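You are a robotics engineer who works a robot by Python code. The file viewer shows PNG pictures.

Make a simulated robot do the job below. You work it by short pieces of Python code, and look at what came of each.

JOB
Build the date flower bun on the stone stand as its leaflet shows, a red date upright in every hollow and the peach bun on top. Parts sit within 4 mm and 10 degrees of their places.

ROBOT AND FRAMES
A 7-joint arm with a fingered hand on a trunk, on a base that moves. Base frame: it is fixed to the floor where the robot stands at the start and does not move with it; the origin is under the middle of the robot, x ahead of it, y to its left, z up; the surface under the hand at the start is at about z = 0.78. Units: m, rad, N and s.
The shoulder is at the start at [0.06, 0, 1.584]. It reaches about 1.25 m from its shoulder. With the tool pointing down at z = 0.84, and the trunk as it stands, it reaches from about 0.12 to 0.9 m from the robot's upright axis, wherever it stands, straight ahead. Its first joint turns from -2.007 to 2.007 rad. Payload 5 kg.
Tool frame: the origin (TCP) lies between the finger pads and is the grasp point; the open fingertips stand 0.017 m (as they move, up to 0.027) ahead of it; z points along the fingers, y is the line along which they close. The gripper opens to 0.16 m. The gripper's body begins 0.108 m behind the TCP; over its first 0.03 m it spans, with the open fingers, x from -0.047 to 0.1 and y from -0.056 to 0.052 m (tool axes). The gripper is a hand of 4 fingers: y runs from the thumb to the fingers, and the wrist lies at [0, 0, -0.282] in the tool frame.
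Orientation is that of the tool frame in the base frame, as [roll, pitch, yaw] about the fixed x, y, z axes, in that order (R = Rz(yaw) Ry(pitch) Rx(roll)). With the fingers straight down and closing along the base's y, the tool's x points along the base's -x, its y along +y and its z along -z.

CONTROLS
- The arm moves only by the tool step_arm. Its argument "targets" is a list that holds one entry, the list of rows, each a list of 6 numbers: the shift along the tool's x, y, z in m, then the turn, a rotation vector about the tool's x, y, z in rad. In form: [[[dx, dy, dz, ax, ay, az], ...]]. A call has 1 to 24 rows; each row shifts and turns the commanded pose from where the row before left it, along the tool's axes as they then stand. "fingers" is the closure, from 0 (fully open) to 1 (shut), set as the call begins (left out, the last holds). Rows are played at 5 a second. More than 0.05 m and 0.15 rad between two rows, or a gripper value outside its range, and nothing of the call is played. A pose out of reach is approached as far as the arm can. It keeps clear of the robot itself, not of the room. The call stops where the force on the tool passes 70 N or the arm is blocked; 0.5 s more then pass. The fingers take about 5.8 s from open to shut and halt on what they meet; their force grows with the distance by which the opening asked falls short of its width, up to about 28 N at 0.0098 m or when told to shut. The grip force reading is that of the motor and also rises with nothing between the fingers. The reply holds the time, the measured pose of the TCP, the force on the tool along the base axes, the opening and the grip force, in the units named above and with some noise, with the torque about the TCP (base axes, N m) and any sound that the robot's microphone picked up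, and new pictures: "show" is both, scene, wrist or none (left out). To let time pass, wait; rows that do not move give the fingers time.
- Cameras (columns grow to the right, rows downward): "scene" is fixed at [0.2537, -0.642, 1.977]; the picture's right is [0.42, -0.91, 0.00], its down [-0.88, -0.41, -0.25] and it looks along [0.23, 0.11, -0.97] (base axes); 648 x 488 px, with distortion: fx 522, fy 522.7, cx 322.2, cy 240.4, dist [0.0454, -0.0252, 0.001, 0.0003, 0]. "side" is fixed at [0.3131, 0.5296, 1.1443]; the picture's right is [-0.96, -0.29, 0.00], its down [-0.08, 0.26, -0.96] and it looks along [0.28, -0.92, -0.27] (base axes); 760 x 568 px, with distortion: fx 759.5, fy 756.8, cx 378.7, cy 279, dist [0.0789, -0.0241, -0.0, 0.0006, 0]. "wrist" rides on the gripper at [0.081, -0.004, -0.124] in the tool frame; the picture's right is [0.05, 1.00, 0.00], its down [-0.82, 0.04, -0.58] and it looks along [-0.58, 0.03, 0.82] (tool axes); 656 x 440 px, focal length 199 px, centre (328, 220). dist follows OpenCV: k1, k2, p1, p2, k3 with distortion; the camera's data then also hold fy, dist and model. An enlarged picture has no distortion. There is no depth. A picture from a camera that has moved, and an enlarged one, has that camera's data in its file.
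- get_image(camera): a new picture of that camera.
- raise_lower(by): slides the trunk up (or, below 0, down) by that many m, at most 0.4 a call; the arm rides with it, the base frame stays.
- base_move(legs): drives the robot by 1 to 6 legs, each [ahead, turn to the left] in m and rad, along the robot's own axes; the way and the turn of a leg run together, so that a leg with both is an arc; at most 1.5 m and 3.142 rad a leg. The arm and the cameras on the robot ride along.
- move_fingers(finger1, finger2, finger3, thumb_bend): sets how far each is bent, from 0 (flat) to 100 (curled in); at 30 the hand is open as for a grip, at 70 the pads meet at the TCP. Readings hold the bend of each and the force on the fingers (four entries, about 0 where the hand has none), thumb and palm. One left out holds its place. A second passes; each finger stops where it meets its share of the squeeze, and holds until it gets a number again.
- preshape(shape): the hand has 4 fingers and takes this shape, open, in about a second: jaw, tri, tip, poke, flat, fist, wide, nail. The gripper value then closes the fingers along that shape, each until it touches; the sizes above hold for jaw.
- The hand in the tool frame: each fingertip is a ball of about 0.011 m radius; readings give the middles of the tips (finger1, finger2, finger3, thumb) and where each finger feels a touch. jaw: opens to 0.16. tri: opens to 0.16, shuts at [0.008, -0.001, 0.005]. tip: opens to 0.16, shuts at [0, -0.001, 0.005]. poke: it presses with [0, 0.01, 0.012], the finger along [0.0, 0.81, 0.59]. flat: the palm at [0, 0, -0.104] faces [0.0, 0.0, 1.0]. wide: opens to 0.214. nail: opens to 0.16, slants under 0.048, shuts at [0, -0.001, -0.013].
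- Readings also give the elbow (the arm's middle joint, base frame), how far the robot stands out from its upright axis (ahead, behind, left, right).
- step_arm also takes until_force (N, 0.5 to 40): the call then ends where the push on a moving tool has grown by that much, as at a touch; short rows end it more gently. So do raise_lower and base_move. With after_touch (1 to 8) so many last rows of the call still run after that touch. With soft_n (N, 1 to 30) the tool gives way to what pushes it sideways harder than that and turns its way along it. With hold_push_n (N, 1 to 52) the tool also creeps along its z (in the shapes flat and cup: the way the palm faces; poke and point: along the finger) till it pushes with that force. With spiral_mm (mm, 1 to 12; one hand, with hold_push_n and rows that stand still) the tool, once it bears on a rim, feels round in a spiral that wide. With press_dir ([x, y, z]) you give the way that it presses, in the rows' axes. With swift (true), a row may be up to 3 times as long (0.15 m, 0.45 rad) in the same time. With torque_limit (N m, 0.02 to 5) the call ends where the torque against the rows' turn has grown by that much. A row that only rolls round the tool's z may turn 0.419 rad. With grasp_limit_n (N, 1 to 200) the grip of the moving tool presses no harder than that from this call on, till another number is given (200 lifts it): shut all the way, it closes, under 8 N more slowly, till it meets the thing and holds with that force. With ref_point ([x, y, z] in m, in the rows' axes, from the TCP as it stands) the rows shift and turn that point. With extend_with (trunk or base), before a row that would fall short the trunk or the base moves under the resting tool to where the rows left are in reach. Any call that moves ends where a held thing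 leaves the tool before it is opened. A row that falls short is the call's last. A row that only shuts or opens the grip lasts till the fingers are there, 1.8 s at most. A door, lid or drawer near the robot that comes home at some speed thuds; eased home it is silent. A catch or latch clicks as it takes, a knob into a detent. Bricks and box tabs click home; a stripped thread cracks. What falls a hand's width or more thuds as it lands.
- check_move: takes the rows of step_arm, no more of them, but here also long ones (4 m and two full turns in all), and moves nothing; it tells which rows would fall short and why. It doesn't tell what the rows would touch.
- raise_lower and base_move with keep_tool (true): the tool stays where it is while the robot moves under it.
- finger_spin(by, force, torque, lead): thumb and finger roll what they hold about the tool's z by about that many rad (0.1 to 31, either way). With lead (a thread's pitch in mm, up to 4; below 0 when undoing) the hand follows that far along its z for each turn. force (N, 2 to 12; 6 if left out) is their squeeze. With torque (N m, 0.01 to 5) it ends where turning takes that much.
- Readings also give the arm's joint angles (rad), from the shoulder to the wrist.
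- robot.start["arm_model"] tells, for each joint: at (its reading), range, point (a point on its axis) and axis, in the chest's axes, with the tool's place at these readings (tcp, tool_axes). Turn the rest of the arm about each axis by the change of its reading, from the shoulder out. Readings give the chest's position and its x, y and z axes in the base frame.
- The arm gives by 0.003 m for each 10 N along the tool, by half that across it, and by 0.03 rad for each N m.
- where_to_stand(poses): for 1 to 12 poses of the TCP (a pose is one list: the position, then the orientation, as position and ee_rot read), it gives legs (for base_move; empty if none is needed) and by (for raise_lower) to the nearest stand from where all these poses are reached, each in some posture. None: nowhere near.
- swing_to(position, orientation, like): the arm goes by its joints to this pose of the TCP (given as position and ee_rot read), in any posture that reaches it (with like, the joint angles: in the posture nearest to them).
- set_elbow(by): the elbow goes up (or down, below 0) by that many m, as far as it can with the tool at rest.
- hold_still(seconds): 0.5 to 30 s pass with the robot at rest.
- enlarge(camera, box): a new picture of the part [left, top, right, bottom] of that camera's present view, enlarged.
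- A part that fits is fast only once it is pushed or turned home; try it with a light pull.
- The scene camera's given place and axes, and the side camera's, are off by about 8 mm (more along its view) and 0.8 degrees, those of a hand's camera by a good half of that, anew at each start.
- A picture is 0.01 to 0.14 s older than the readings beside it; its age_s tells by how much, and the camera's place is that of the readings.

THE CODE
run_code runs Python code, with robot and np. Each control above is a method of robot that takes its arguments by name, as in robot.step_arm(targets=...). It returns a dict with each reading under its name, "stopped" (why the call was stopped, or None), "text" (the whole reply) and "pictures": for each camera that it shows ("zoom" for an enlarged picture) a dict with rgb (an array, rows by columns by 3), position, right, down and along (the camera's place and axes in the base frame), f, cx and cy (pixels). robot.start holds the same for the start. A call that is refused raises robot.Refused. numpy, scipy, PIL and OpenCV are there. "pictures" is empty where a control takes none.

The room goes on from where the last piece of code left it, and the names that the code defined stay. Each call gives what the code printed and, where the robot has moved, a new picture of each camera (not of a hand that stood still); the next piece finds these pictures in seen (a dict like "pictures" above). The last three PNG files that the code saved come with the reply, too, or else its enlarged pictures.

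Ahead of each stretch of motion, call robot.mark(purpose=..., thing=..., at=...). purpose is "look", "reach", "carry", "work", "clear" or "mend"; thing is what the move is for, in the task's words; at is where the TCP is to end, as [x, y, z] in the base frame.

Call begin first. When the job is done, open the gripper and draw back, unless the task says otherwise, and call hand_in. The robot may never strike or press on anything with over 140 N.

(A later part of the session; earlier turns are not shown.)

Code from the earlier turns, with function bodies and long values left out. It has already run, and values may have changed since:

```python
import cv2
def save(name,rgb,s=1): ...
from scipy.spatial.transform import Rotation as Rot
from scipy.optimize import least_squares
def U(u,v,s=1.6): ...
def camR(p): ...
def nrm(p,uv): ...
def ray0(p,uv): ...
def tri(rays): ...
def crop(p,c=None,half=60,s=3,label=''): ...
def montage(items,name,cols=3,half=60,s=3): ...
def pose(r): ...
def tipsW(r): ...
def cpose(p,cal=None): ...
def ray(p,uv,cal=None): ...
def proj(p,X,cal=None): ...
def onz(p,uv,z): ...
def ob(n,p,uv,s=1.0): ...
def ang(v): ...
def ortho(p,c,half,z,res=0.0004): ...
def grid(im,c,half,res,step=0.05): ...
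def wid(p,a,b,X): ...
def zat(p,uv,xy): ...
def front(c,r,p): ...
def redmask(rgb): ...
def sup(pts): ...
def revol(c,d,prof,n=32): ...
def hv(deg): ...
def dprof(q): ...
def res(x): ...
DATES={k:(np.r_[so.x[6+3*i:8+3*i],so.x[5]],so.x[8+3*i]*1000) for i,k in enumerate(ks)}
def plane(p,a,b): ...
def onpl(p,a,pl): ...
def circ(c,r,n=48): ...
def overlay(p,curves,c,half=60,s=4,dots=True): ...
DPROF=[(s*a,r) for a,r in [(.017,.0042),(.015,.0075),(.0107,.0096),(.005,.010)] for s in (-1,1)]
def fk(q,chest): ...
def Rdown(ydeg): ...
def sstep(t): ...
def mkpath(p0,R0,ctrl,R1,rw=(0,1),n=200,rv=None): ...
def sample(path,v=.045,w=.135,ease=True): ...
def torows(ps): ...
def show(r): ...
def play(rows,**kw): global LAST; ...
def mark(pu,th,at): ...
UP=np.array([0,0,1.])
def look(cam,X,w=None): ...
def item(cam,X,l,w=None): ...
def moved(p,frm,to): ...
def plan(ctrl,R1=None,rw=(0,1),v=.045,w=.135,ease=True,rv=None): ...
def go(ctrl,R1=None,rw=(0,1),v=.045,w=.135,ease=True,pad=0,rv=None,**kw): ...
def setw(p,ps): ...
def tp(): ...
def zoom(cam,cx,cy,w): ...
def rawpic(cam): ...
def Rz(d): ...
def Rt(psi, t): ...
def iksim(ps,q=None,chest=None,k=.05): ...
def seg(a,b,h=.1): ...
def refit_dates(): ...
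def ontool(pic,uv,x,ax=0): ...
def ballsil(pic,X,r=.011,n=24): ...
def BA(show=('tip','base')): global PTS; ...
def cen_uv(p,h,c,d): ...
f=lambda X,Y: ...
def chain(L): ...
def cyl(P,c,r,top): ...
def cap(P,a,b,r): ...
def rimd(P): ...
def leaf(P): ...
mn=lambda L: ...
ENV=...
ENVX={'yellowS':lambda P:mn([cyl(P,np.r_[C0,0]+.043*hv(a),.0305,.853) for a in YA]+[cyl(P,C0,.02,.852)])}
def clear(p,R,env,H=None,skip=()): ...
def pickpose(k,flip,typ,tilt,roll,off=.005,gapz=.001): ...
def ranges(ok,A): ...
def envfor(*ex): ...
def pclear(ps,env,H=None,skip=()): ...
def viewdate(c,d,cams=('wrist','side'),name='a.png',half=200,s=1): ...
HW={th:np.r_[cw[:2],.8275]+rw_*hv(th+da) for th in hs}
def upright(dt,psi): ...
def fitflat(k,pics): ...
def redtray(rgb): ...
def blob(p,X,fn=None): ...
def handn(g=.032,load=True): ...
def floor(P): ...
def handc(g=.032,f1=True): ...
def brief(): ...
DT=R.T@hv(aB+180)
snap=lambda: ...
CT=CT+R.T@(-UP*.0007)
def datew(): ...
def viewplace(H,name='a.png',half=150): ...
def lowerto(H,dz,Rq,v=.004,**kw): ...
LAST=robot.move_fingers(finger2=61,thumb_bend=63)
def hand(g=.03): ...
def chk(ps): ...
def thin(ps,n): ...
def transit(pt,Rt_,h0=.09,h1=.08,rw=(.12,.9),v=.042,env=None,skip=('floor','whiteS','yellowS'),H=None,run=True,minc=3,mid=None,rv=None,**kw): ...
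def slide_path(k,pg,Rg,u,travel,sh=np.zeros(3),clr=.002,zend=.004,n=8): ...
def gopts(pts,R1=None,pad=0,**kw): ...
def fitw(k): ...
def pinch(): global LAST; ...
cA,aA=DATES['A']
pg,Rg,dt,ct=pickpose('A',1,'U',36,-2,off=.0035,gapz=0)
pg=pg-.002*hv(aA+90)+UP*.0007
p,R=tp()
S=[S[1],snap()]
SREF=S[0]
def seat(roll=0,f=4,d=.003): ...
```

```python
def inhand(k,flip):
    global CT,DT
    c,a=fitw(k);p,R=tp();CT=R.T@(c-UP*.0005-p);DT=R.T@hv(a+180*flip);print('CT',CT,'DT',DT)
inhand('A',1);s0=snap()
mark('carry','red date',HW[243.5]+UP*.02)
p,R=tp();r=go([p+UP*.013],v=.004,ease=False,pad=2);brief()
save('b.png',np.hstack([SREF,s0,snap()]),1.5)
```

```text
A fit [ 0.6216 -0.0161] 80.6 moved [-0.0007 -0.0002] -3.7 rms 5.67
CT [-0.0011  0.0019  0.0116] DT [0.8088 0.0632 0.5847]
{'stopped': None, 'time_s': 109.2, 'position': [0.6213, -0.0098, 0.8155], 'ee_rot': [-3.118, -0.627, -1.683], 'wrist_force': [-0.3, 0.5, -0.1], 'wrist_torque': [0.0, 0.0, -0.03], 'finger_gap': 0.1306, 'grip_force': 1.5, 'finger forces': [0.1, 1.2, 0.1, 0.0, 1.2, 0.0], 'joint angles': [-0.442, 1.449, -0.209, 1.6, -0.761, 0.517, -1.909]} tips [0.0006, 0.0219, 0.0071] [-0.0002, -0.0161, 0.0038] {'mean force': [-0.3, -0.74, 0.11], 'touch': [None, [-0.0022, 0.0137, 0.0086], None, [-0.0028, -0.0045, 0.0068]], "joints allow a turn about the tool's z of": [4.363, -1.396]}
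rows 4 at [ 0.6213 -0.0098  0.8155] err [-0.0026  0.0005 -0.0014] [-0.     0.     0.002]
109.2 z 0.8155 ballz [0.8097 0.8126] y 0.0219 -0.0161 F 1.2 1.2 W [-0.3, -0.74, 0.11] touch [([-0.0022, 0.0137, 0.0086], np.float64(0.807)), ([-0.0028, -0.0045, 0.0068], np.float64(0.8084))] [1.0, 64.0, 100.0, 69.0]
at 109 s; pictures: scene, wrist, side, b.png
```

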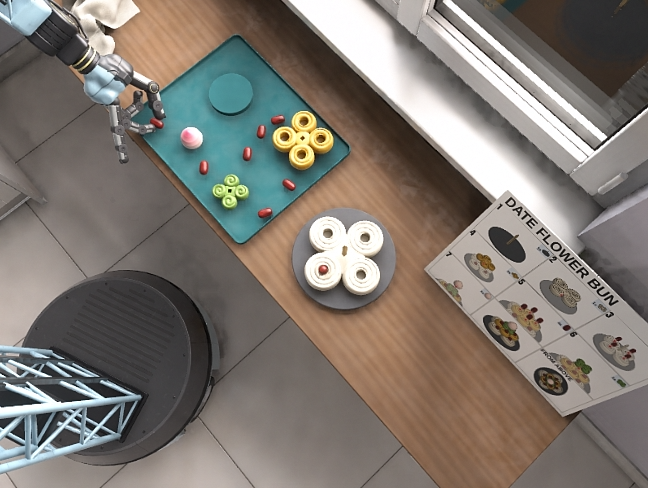

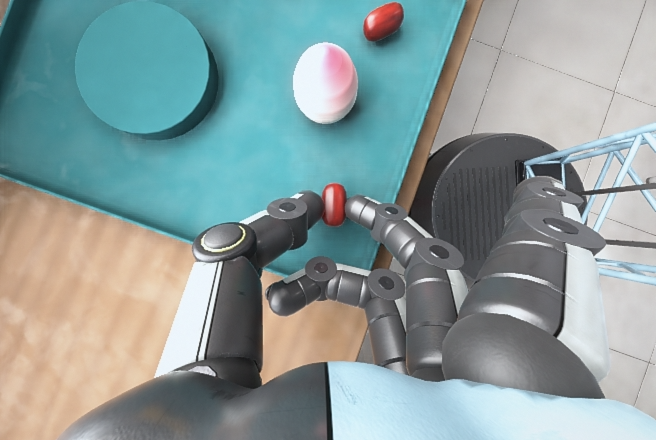

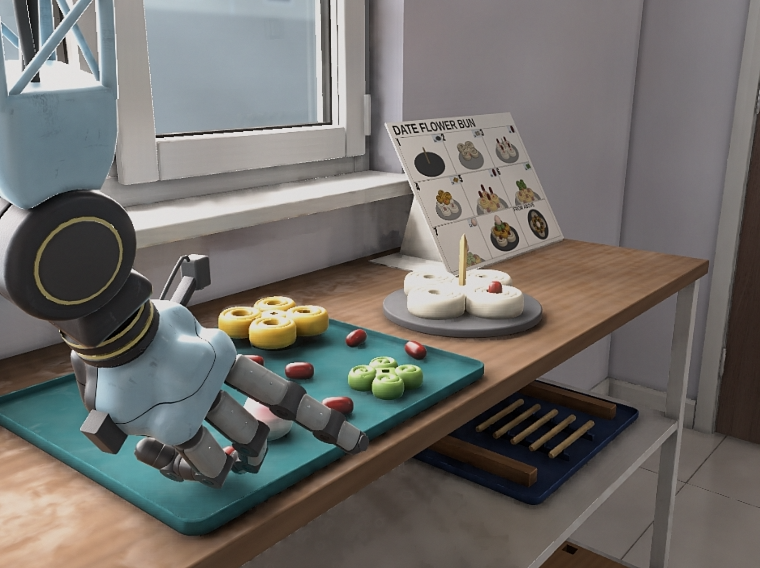

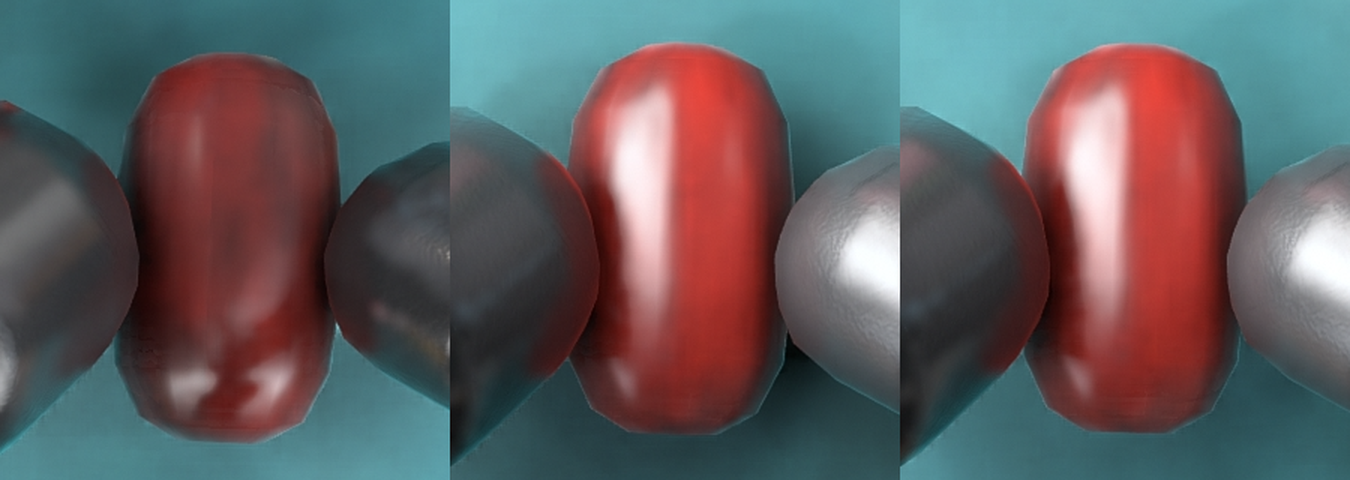

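```python
from scipy.spatial import ConvexHull
from scipy.ndimage import map_coordinates
def outline(q,c,d,n=90):
    uv=proj(q,revol(c,d,DPROF,48));h=uv[ConvexHull(uv).vertices];h=np.r_[h,h[:1]];L=np.r_[0,np.cumsum(np.linalg.norm(np.diff(h,axis=0),axis=1))]
    s=np.linspace(0,L[-1],n,endpoint=False);P=np.c_[np.interp(s,L,h[:,0]),np.interp(s,L,h[:,1])];t=np.roll(P,-1,0)-np.roll(P,1,0);N=np.c_[t[:,1],-t[:,0]];N/=np.linalg.norm(N,axis=1)[:,None];return P,N
def edges(q,c,d,w):
    P,N=outline(q,c,d);a=q['rgb'].astype(float);f=(a[...,1]-a[...,0])/(a[...,1]+a[...,0]+10);s=np.arange(w,-w,-.5);E=[]
    for p_,n_ in zip(P,N):
        X=p_+s[:,None]*n_;v=map_coordinates(f,[X[:,1],X[:,0]],order=1);ok=np.nonzero((v[:-8]>.12)&(v[8:]<-.08))[0]
        if len(ok): i=ok[-1];j=i+np.argmax(v[i:]<.03);E.append(X[j])
    return np.array(E)
def sdist(q,c,d,E):
    uv=proj(q,revol(c,d,DPROF,48));eq=ConvexHull(uv).equations;return (E@eq[:,:2].T+eq[:,2]).max(1)
def fitw(k,c=None,a=None):
    if c is None: c,a=DATES[k]
    q=look('wrist',c);x=np.r_[c[:2],a/1000];g=lambda x:(np.r_[x[:2],c[2]],hv(x[2]*1000))
    for w in(40,14,8):
        E=edges(q,*g(x),w);so=least_squares(lambda x:sdist(q,*g(x),E),x,loss='soft_l1',x_scale=.001,diff_step=None);x=so.x
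    print(k,'fit',x[:2],round(x[2]*1000,1),'moved',x[:2]-c[:2],round(x[2]*1000-a,1),'n',len(E),'rms',np.std(so.fun).round(2),'mean',np.mean(so.fun).round(2));return np.r_[x[:2],c[2]],x[2]*1000
c,d=datew();c,a=fitw('A',c,ang(d));p,R=tp();CT=R.T@(c-p);DT=R.T@hv(a);print(CT,DT)
H=HW[243.5];Rq=upright(DT,222);pq=H+UP*(.017+.010)-Rq@CT
mark('carry','red date',pq-UP*.014)
if transit(pq,Rq,h0=.09,h1=.09,v=.04,env=envfor('dA'),H=hand(.017),rw=(.08,.92)):
    brief();viewplace(H)
```

```text
A fit [ 0.6171 -0.0155] -90.4 moved [-0.0019  0.0001] 8.9 n 51 rms 2.0 mean -2.15
[-0.001   0.0038  0.0117] [ 0.8053 -0.0919  0.5858]
20 (-10.7, 'tht', 'skewer', 'row 17/20') every row is in reach
at 109 s; pictures: scene, wrist, side, 303_zoom.png
```

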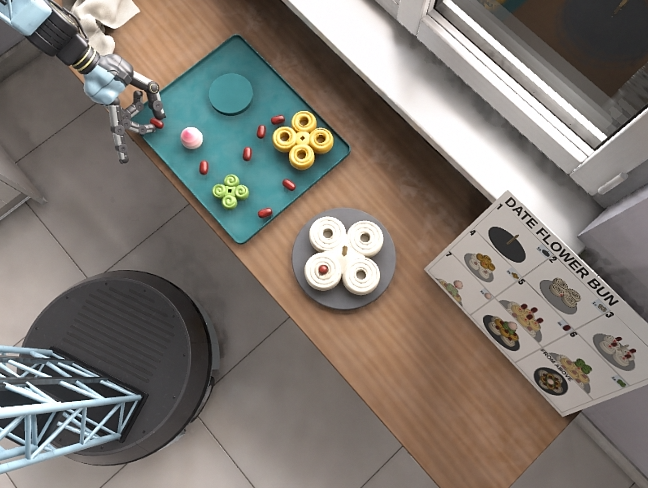

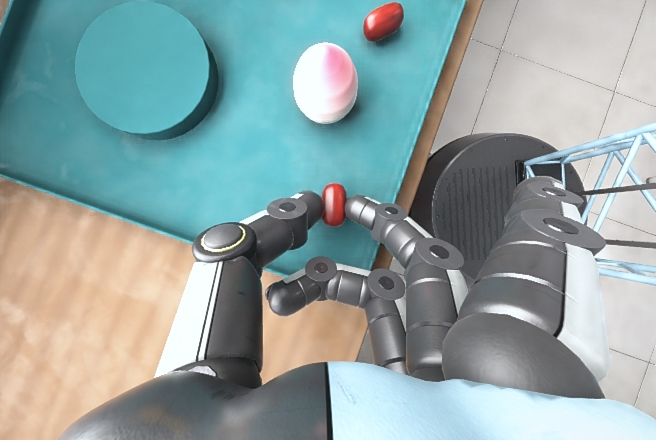

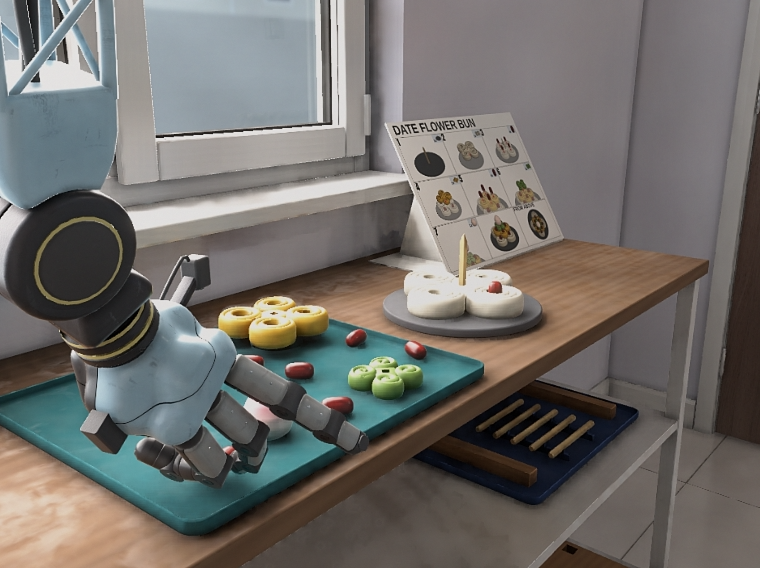

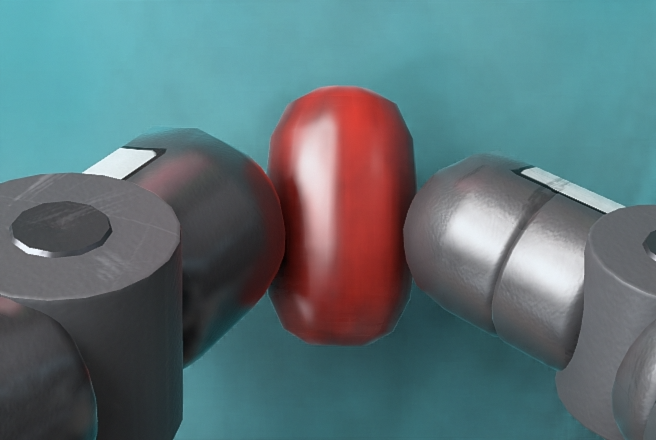

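```python
def fitw(k,c=None,a=None,free=False,name=None):
    if c is None: c,a=DATES[k]
    q=look('wrist',c);x=np.r_[c[:2],a/1000,0];g=lambda x:(np.r_[x[:2],c[2]+(x[3] if free else 0)],hv(x[2]*1000))
    for w in(40,14,8):
        E=edges(q,*g(x),w);so=least_squares(lambda x:sdist(q,*g(x),E)-(-1 if free else x[3]*1000),x,loss='soft_l1',x_scale=.001);x=so.x
    print(k,'fit',x[:2],round(x[2]*1000,1),'moved',x[:2]-c[:2],round(x[2]*1000-a,1),'n',len(E),'rms',np.std(so.fun).round(2),'x3',(x[3]*1000).round(2))
    if name:
        im=cv2.resize(q['rgb'],None,fx=2,fy=2)
        for e in E: cv2.circle(im,tuple(np.round(e*2+.5).astype(int)),2,(255,255,0),-1)
        for e in outline(q,*g(x),200)[0]: cv2.circle(im,tuple(np.round(e*2+.5).astype(int)),1,(0,0,255),-1)
        save(name,im[100:780,400:920])
    return g(x)[0],x[2]*1000
c,d=datew();fitw('A',c,ang(d));c,a=fitw('A',c,ang(d),free=True,name='b.png')
P=viewdate(c,hv(a),cams=('scene',),half=100)
```

```text
A fit [ 0.6174 -0.0158] -93.5 moved [ 0.0003 -0.0004] -3.2 n 55 rms 0.78 x3 -3.16
A fit [ 0.6173 -0.0161] -93.5 moved [ 0.0002 -0.0006] -3.2 n 56 rms 0.88 x3 -2.98
at 109 s; pictures: b.png, a.png
```

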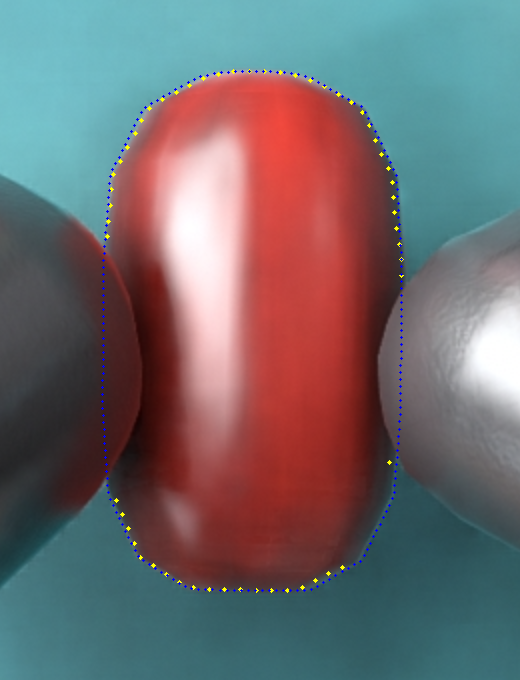

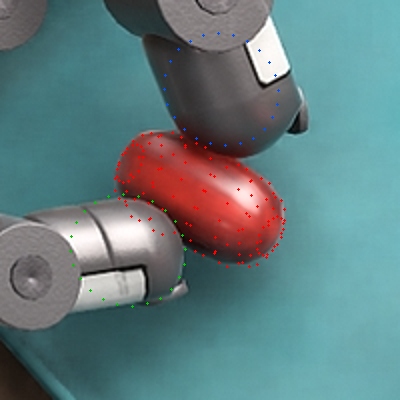

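```python
c,d=datew();c,a=fitw('A',c-UP*.0005,ang(d));p,R=tp();CT=R.T@(c-p);DT=R.T@hv(a-.7);print(CT,DT)
Rq=upright(DT,222);pq=H+UP*(.017+.010)-Rq@CT
mark('carry','red date',pq-UP*.014)
if transit(pq,Rq,h0=.09,h1=.15,v=.04,env=envfor('dA'),H=hand(.017),rw=(.08,.92),minc=10):
    brief();viewplace(H)
```

```text
A fit [ 0.6174 -0.0159] -93.5 moved [ 0.0003 -0.0004] -3.2 n 55 rms 0.72 x3 -2.82
[-0.001   0.0035  0.0123] [ 0.8092 -0.0248  0.587 ]
21 (18.3, 'tht', 'skewer', 'row 17/21') every row is in reach
{'stopped': None, 'time_s': 113.9, 'position': [0.4774, -0.63, 0.8604], 'ee_rot': [3.085, 0.938, -2.454], 'wrist_force': [0.9, 0.2, 0.1], 'wrist_torque': [0.01, 0.01, 0.0], 'finger_gap': 0.1308, 'grip_force': 1.3, 'finger forces': [0.0, 1.2, 0.0, 0.0, 1.1, 0.0], 'joint angles': [1.115, 1.792, -0.442, 0.637, -1.826, -1.513, -0.934]} tips [0.0006, 0.0219, 0.0071] [-0.0002, -0.0161, 0.0038] {'touch': [None, [-0.0021, 0.0131, 0.0086], None, [-0.0023, -0.0056, 0.0073]], "joints allow a turn about the tool's z of": [3.84, -2.094]}
rows 21 at [ 0.4774 -0.63    0.8604] err [-0.0002 -0.0012 -0.0004] [0.0035 0.0091 0.0003]
elbow [0.2565, -0.438, 1.3263]
113.9 z 0.8604 ballz [0.8565 0.8578] y 0.0219 -0.0161 F 1.2 1.1 W [0.9, 0.2, 0.1] touch [([-0.0021, 0.0131, 0.0086], np.float64(0.8575)), ([-0.0023, -0.0056, 0.0073], np.float64(0.8578))] [1.0, 64.0, 100.0, 69.0]
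date-hollow [-0.0003 -0.0012  0.0265] tilt [-0.009  0.003 -1.   ]
at 114 s; pictures: scene, wrist, side, a.png
```

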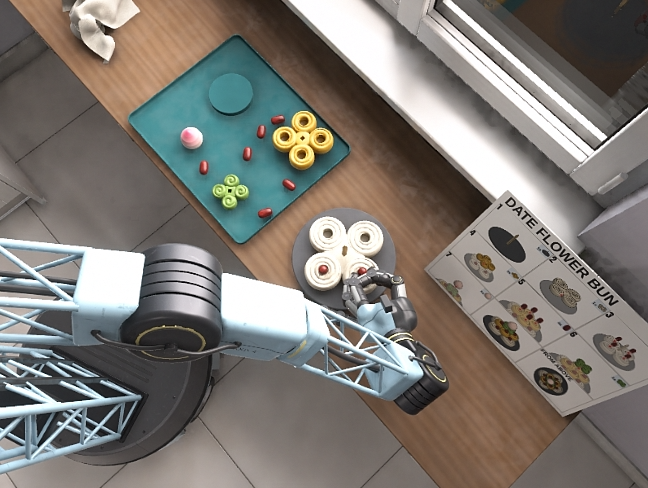

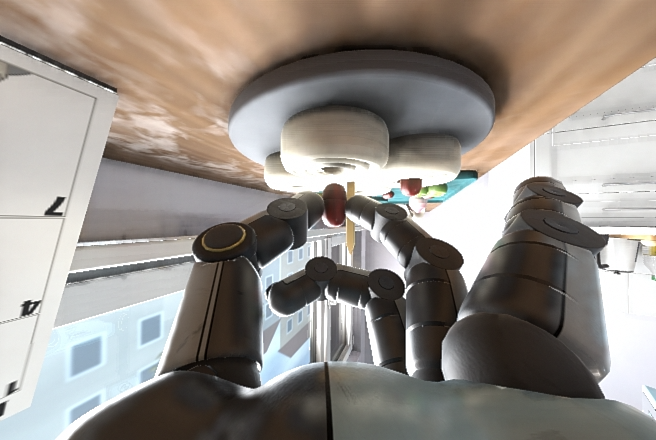

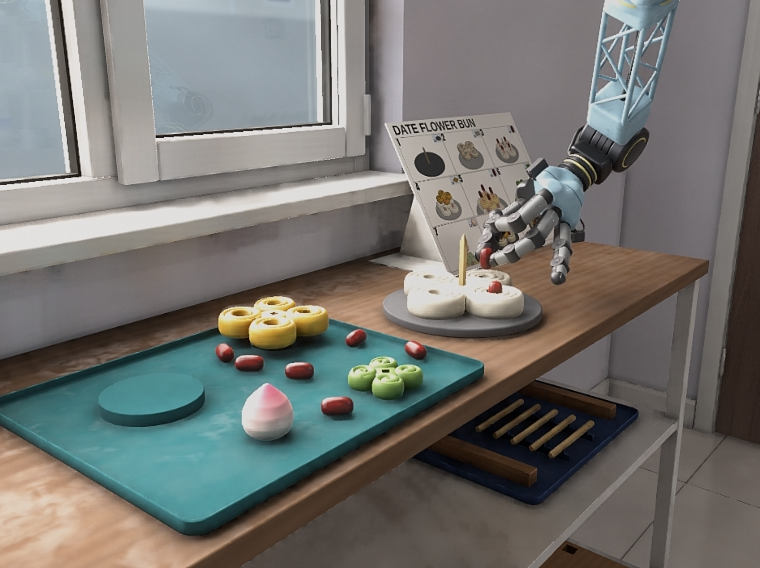

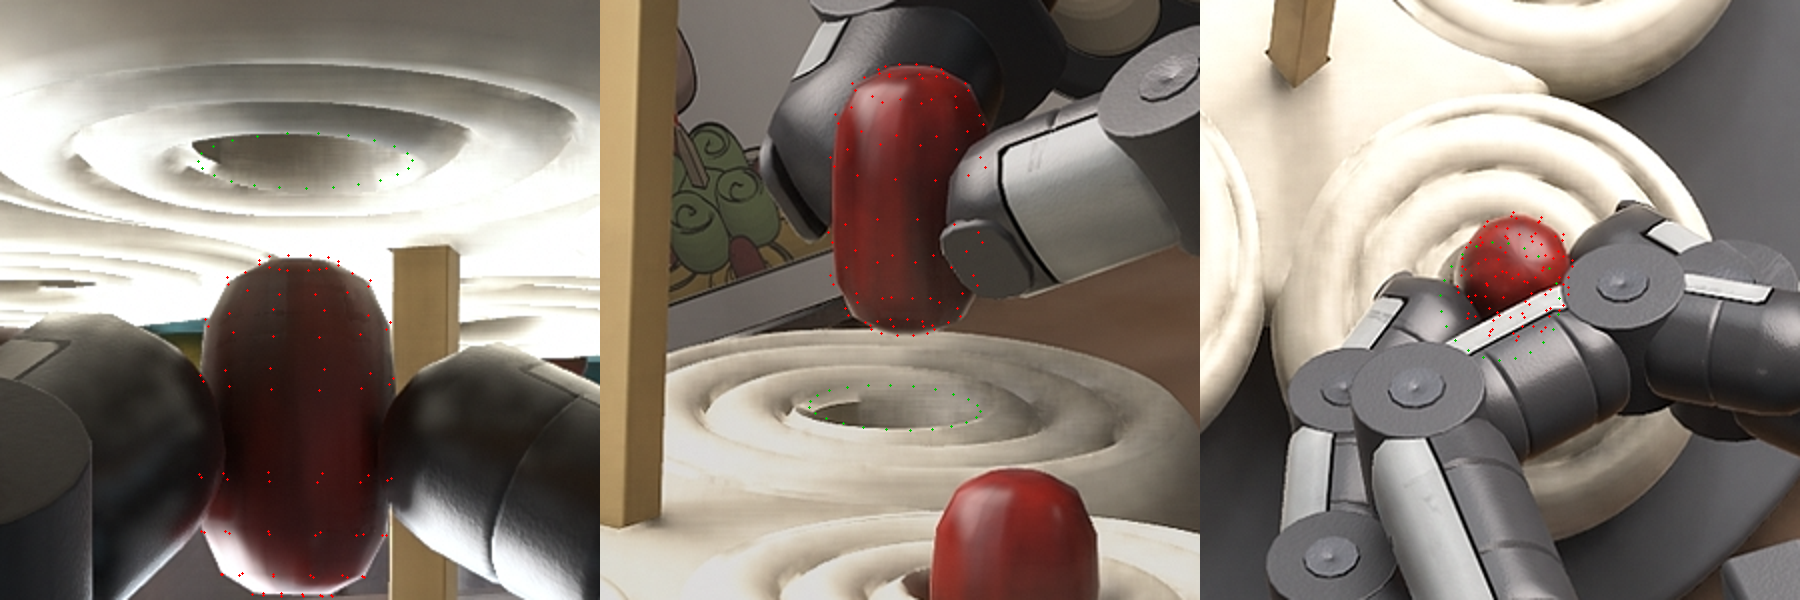

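```python
def insert(H,Rq,bias=(0,0),f2=62,th=63.5):
    global LAST
    c,d=datew();p,R=tp();e=(c-H)[:2]-bias
    T=tipsW(LAST);dz=max(.0168-(T[3][2]-c[2]),.0148-(T[1][2]-c[2]))
    t=p+np.r_[-.6*e,H[2]+.0185-c[2]]
    gopts([np.r_[t[:2],p[2]+(t[2]-p[2])*s] for s in(.3,.65,.9,1)])
    c,d=datew();p,R=tp();e=(c-H)[:2]-bias;print('mouth',e,c[2]-H[2],'dz',dz)
    if np.linalg.norm(e)>.0025: viewplace(H);return False
    t=p+np.r_[-.7*e,H[2]+dz-c[2]]
    gopts([np.r_[t[:2],p[2]+(t[2]-p[2])*s] for s in(.25,.65,1)]);brief();viewplace(H,'b.png')
    c,d=datew();e=(c-H)[:2]-bias
    if np.linalg.norm(e)>.0018: return False
    mark('clear','red date',tp()[0]+UP*.05)
    LAST=robot.move_fingers(finger2=f2,thumb_bend=th);brief();viewplace(H);return True
print(insert(H,Rq,bias=(.0003,0)))
```

```text
{'stopped': None, 'time_s': 115.0, 'position': [0.4777, -0.6294, 0.8524], 'ee_rot': [3.09, 0.937, -2.452], 'wrist_force': [0.6, -0.1, -0.2], 'wrist_torque': [0.01, -0.02, 0.01], 'finger_gap': 0.1308, 'grip_force': 1.1, 'finger forces': [0.1, 1.2, 0.0, 0.1, 1.2, 0.1], 'joint angles': [1.117, 1.81, -0.442, 0.62, -1.822, -1.506, -0.93]} tips [0.0006, 0.0219, 0.0071] [-0.0002, -0.0161, 0.0038] {'touch': [None, [-0.0025, 0.0129, 0.0091], None, [-0.0018, -0.0048, 0.007]], "joints allow a turn about the tool's z of": [3.84, -2.094]}
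err [-0.     -0.0001  0.    ]
mouth [-0.0002 -0.0006] 0.018514970284031262 dz 0.01305858933292588
{'stopped': None, 'time_s': 115.9, 'position': [0.4788, -0.6276, 0.8472], 'ee_rot': [3.09, 0.937, -2.452], 'wrist_force': [-0.2, -0.5, 0.3], 'wrist_torque': [-0.03, -0.02, -0.01], 'finger_gap': 0.1308, 'grip_force': 0.6, 'finger forces': [0.1, 1.1, 0.0, 0.0, 1.1, 0.0], 'joint angles': [1.119, 1.824, -0.443, 0.595, -1.82, -1.506, -0.923]} tips [0.0006, 0.0219, 0.0071] [-0.0002, -0.0161, 0.0038] {'touch': [None, [-0.0019, 0.013, 0.009], None, [-0.002, -0.0049, 0.0063]], "joints allow a turn about the tool's z of": [3.84, -2.094]}
err [0.0009 0.0013 0.0003]
115.9 z 0.8472 ballz [0.8432 0.8446] y 0.0219 -0.0161 F 1.1 1.1 W [-0.2, -0.5, 0.3] touch [([-0.0019, 0.013, 0.009], np.float64(0.8438)), ([-0.002, -0.0049, 0.0063], np.float64(0.8449))] [1.0, 64.0, 100.0, 69.0]
date-hollow [0.0012 0.0012 0.0133] tilt [-0.008  0.001 -1.   ]
117.2 z 0.8475 ballz [0.8446 0.8439] y 0.0253 -0.0177 F 0.1 0.0 W [-0.08, 0.17, -0.03] touch [None, None] [1.0, 63.0, 100.0, 68.0]
date-hollow [0.0011 0.0009 0.0136] tilt [-0.008  0.001 -1.   ]
True
at 117 s; pictures: scene, wrist, side, b.png, a.png
```

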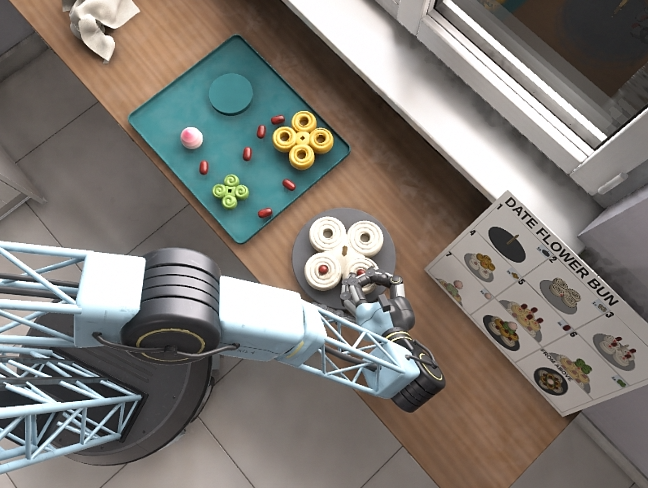

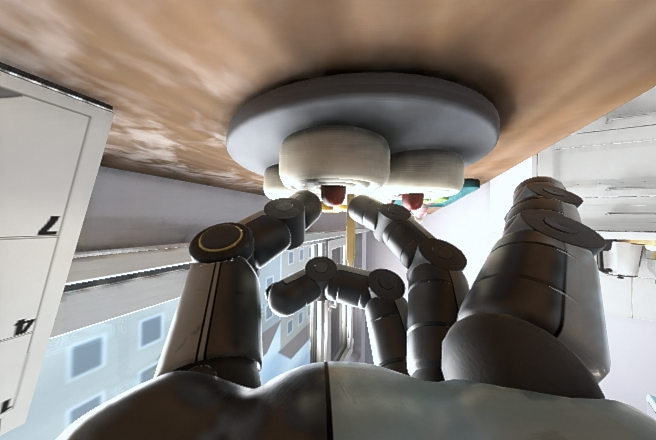

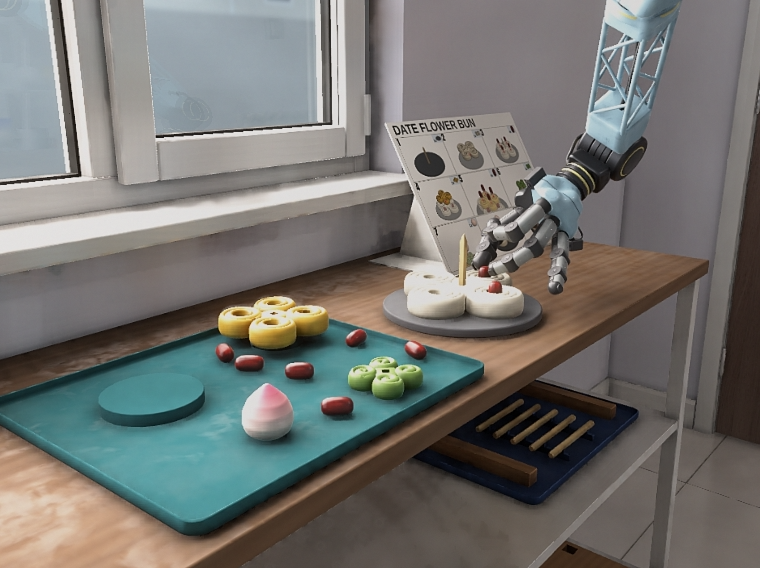

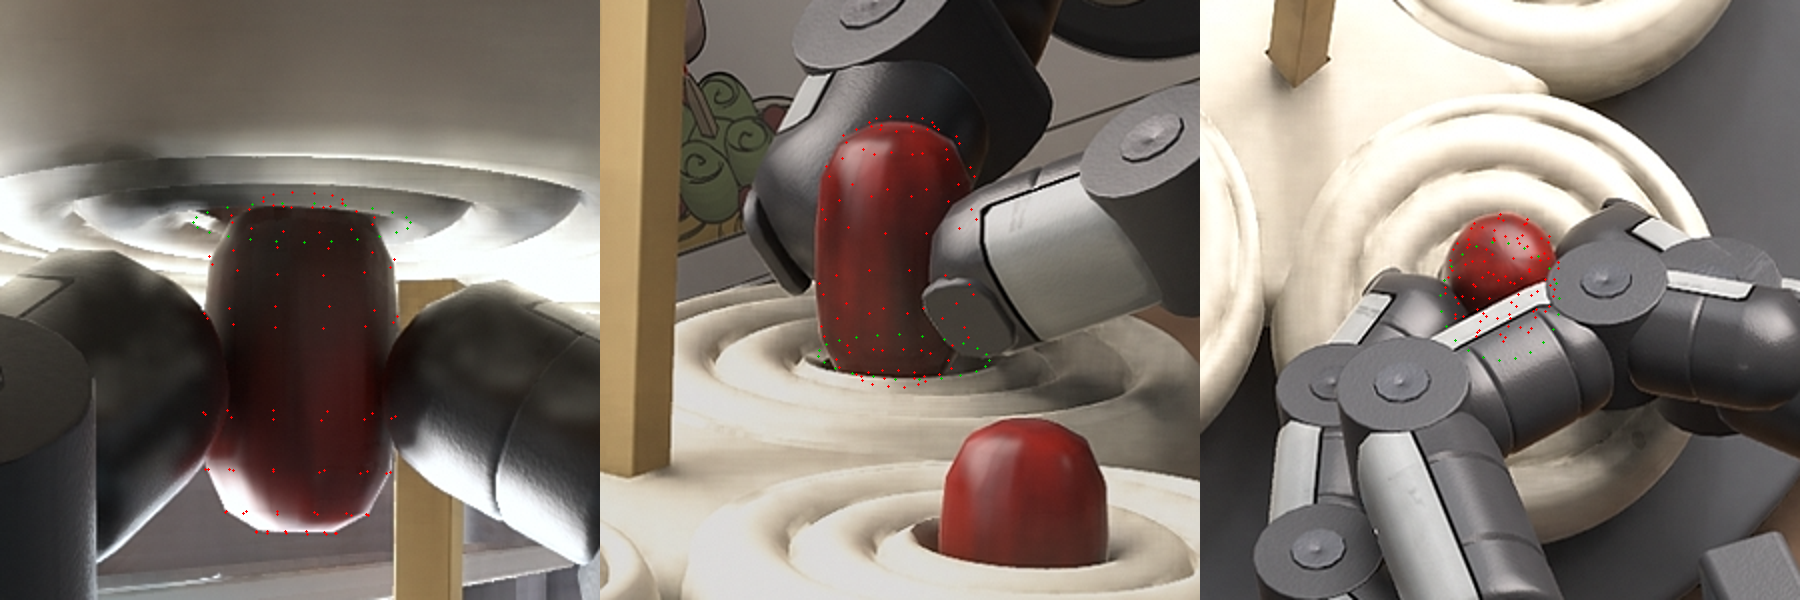

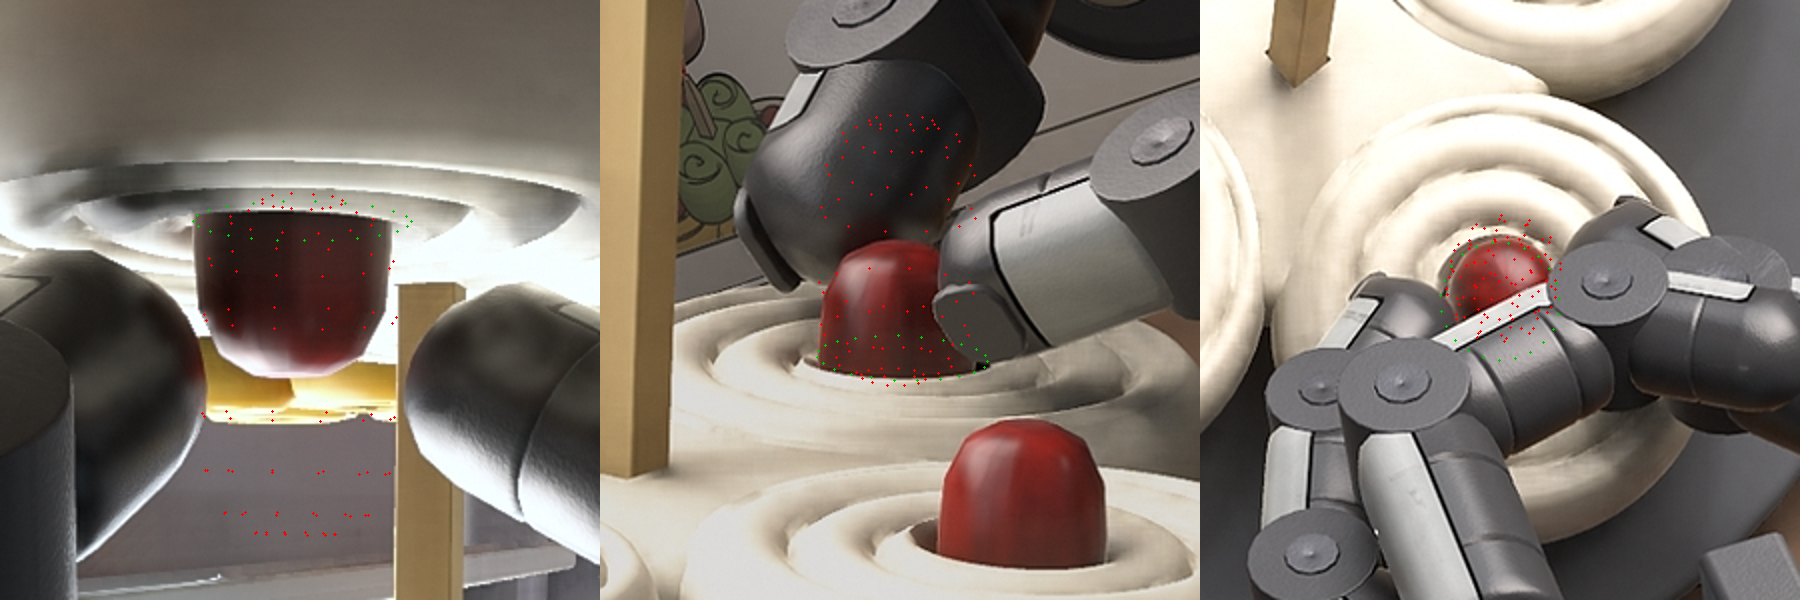

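```python
DATES.pop('A');ENV.pop('dA');ENV['w243']=ENVX['w243']
HAND=hand(.028);D_=dict(DATES)
for s in(.024,.028,.032,.036):
    DATES['H']=(D_['H'][0]+s*hv(44.5),D_['H'][1])
    for tilt in(30,36):
        pg,Rg,dt,ct=pickpose('H',1,'U',tilt,-1.5,gapz=0,off=.0035);print(s,tilt,[(e,round(clear(pg,Rg,{e:ENV[e]})[0]*1000,1),clear(pg,Rg,{e:ENV[e]})[1]) for e in('rim','dG','green','yellow')])
DATES['H']=D_['H'];cH,aH=DATES['H']
pg,Rg,dt,ct=pickpose('H',1,'U',34,-1.5,off=.001,gapz=0)
mark('reach','red date',pg+UP*.011)
if transit(pg+UP*.024,Rg,h0=.15,h1=.08,minc=1.5,H=hand(.024)):
    brief();P=viewdate(cH,hv(aH),half=215);fitw('H')
```

```text
0.024 30 [('rim', 1.1, 'tht'), ('dG', 11.4, 'f3'), ('green', 14.2, 'f2t'), ('yellow', 29.3, 'f3')]
0.024 36 [('rim', 1.4, 'tht'), ('dG', 5.4, 'f3'), ('green', 13.7, 'f2t'), ('yellow', 22.8, 'f3')]
0.028 30 [('rim', 4.8, 'tht'), ('dG', 10.8, 'f3'), ('green', 12.9, 'f2t'), ('yellow', 27.5, 'f3')]
0.028 36 [('rim', 5.1, 'tht'), ('dG', 5.0, 'f3'), ('green', 12.7, 'f2t'), ('yellow', 20.9, 'f3')]
0.032 30 [('rim', 8.4, 'tht'), ('dG', 10.3, 'f3'), ('green', 11.9, 'f2t'), ('yellow', 26.0, 'f3')]
0.032 36 [('rim', 8.7, 'tht'), ('dG', 4.5, 'f3'), ('green', 11.2, 'f2t'), ('yellow', 19.2, 'f3')]
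0.036 30 [('rim', 12.1, 'tht'), ('dG', 9.8, 'f3'), ('green', 11.1, 'f2t'), ('yellow', 24.6, 'f3')]
0.036 36 [('rim', 12.4, 'tht'), ('dG', 4.0, 'f3'), ('green', 10.2, 'f2t'), ('yellow', 17.7, 'f3')]
19 (3.6, 'f2t', 'w243', 'row 1/19') every row is in reach
{'stopped': None, 'time_s': 121.4, 'position': [0.5308, -0.3545, 0.8321], 'ee_rot': [-3.111, -0.596, 2.33], 'wrist_force': [0.8, 0.6, 0.3], 'wrist_torque': [0.0, 0.01, -0.01], 'finger_gap': 0.1407, 'grip_force': 0.0, 'finger forces': [0.1, 0.0, 0.1, 0.1, 0.0, 0.1], 'joint angles': [0.209, 1.726, -0.833, 1.155, -2.075, -1.356, 1.173]} tips [0.0003, 0.0258, 0.0069] [-0.0003, -0.0258, 0.0042] {"joints allow a turn about the tool's z of": [1.92, -4.538]}
rows 19 at [ 0.5308 -0.3545  0.8321] err [-0.0006  0.0021  0.0027] [ 0.0026  0.0014 -0.0008]
elbow [0.5292, -0.1325, 1.3693]
121.4 z 0.8321 ballz [0.8259 0.8291] y 0.0258 -0.0258 F 0.0 0.0 W [0.8, 0.6, 0.3] touch [None, None] [1.0, 62.0, 100.0, 63.0]
H fit [ 0.5271 -0.3549] -44.8 moved [-0.0008 -0.0001] 0.7 n 90 rms 0.77 x3 -0.21
at 121 s; pictures: scene, wrist, side, a.png
```

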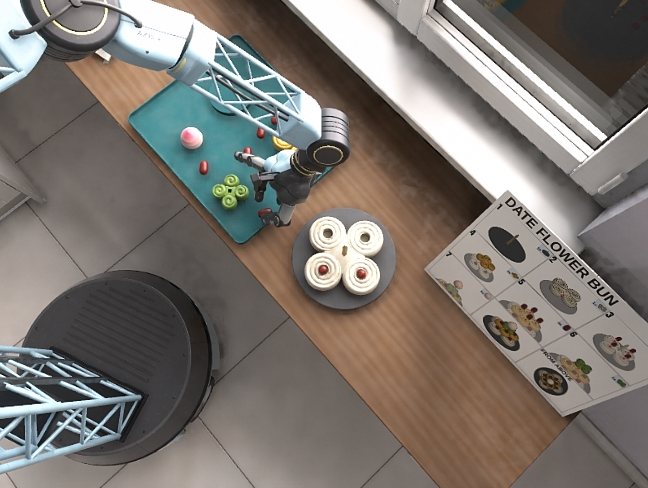

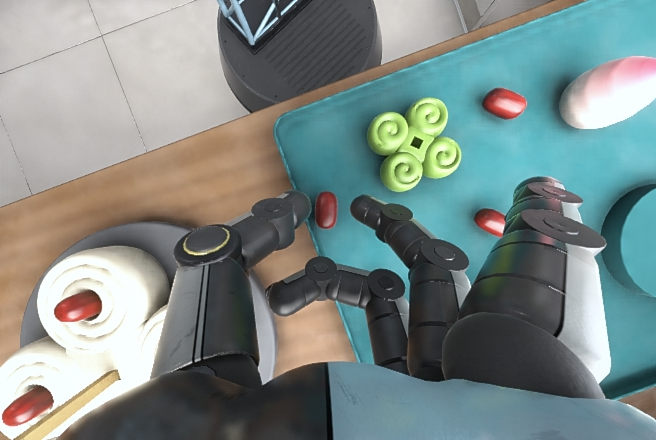

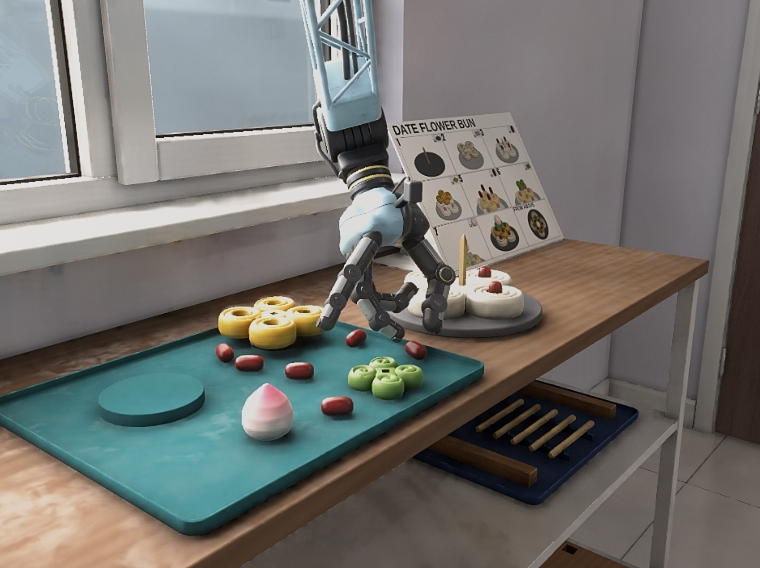

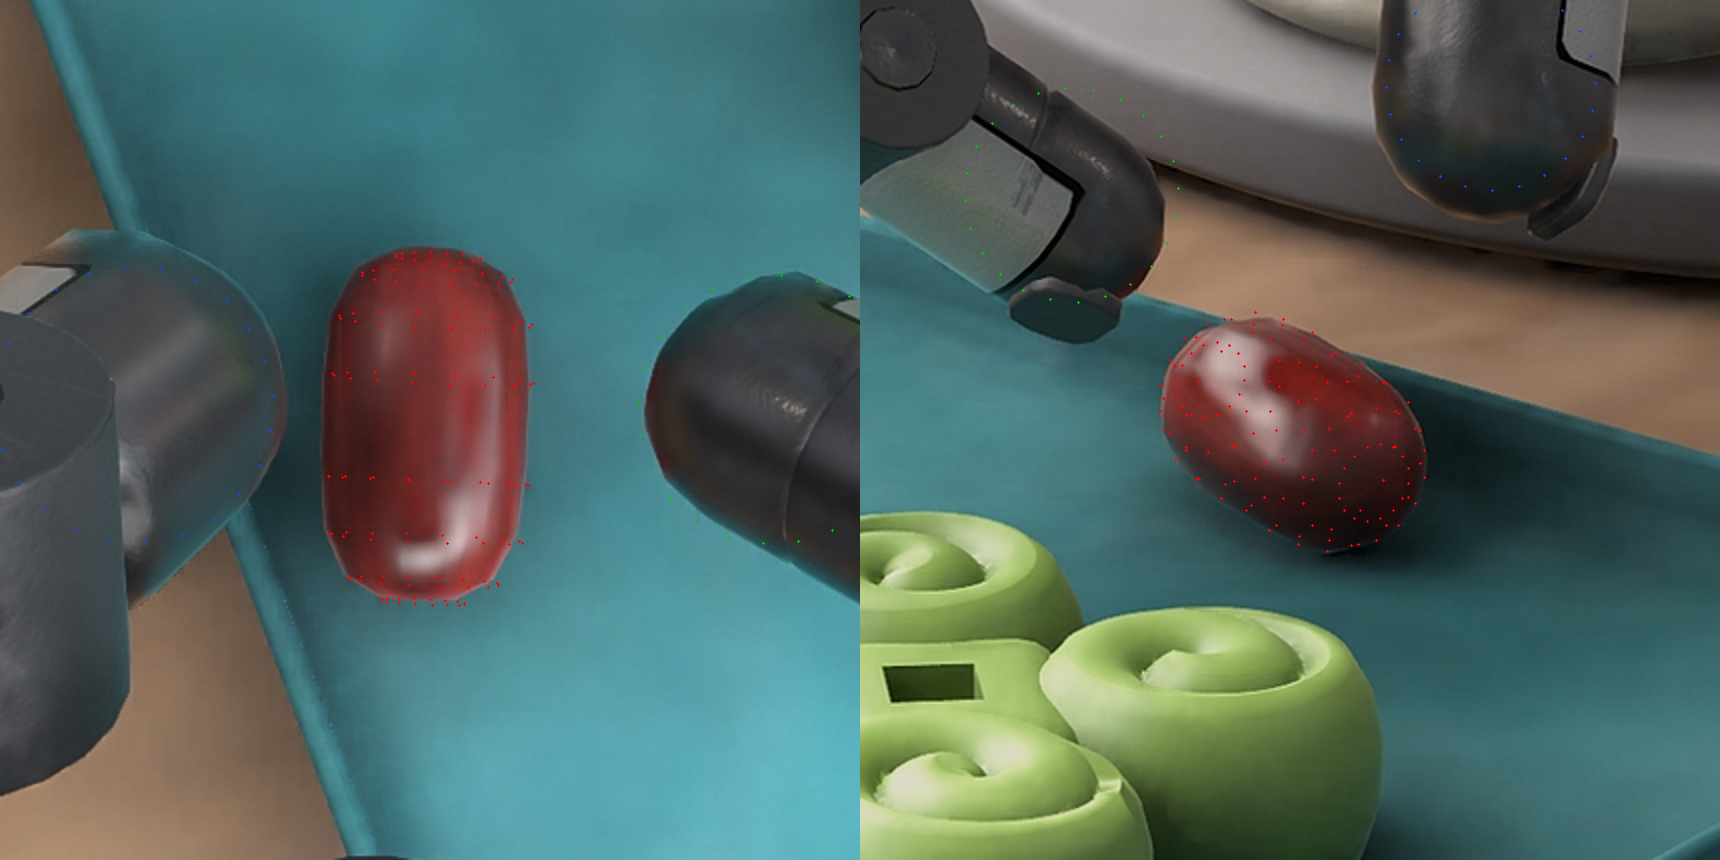

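```python
DATES['H']=(cH+[-.0005,0,0],-45.0);cH,aH=DATES['H']
pg,Rg,dt,ct=pickpose('H',1,'U',34,-1.5,off=.0005,gapz=0)
pts,dz=slide_path('H',pg,Rg,hv(aH+90),.034,clr=.0015,n=7);print(dz)
p,R=tp();pre=[p+(pts[0]-p)*t for t in(.3,.7)]
mark('work','red date',pts[-1])
r=gopts(pre+pts,Rg,pad=3,until_force=6);brief()
DATES['H']=(cH+hv(aH+90)*.029,aH);DATES['H']=fitw('H');cH,aH=DATES['H'];P=viewdate(cH,hv(aH),half=215)
```

```text
[0.011 0.011 0.011 0.004 0.004 0.004 0.004 0.004]
{'stopped': "stopped in row 7: the force on the tool changed by as much as was asked; the commanded pose now lies on the row's line, as far along as the tool got", 'time_s': 123.6, 'position': [0.5402, -0.3487, 0.8129], 'ee_rot': [-3.107, -0.593, 2.337], 'wrist_force': [-0.2, -0.4, 2.3], 'wrist_torque': [-0.06, 0.07, -0.02], 'finger_gap': 0.1412, 'grip_force': 1.7, 'finger forces': [0.0, 0.0, 0.1, 0.1, 2.6, 0.0], 'joint angles': [0.211, 1.758, -0.829, 1.103, -2.068, -1.356, 1.203]} tips [0.0003, 0.0258, 0.0069] [0.0003, -0.0277, 0.0039] {'touch': [None, None, None, [-0.005, -0.0201, 0.0108]], "joints allow a turn about the tool's z of": [1.745, -4.538], 'stopped in row 7': "the force on the tool changed by as much as was asked; the commanded pose now lies on the row's line, as far along as the tool got"}
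err [-0.0144 -0.0165  0.0035]
123.6 z 0.8129 ballz [0.8066 0.8106] y 0.0258 -0.0277 F 0.0 2.6 W [-0.2, -0.4, 2.3] touch [None, ([-0.005, -0.0201, 0.0108], np.float64(0.8017))] [1.0, 62.0, 100.0, 63.0]
Traceback (most recent call last):
  File "code66", line 8, in <module>
    DATES['H']=(cH+hv(aH+90)*.029,aH);DATES['H']=fitw('H');cH,aH=DATES['H'];P=viewdate(cH,hv(aH),half=215)
                                                 ~~~~^^^^^
  File "code62", line 6, in fitw
    E=edges(q,*g(x),w);so=least_squares(lambda x:sdist(q,*g(x),E)-(-1 if free else x[3]*1000),x,loss='soft_l1',x_scale=.001);x=so.x
                          ~~~~~~~~~~~~~^^^^^^^^^^^^^^^^^^^^^^^^^^^^^^^^^^^^^^^^^^^^^^^^^^^^^^^^^^^^^^^^^^^^^^^^^^^^^^^^^^^^^
  File "code62", line 6, in <lambda>
    E=edges(q,*g(x),w);so=least_squares(lambda x:sdist(q,*g(x),E)-(-1 if free else x[3]*1000),x,loss='soft_l1',x_scale=.001);x=so.x
                                                 ~~~~~^^^^^^^^^^^
  File "code61", line 14, in sdist
    uv=proj(q,revol(c,d,DPROF,48));eq=ConvexHull(uv).equations;return (E@eq[:,:2].T+eq[:,2]).max(1)
                                                                       ~^~~~~~~~~~~
ValueError: matmul: Input operand 1 has a mismatch in its core dimension 0, with gufunc signature (n?,k),(k,m?)->(n?,m?) (size 2 is different from 0)
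at 124 s; pictures: scene, wrist, side, 333_zoom.png
```

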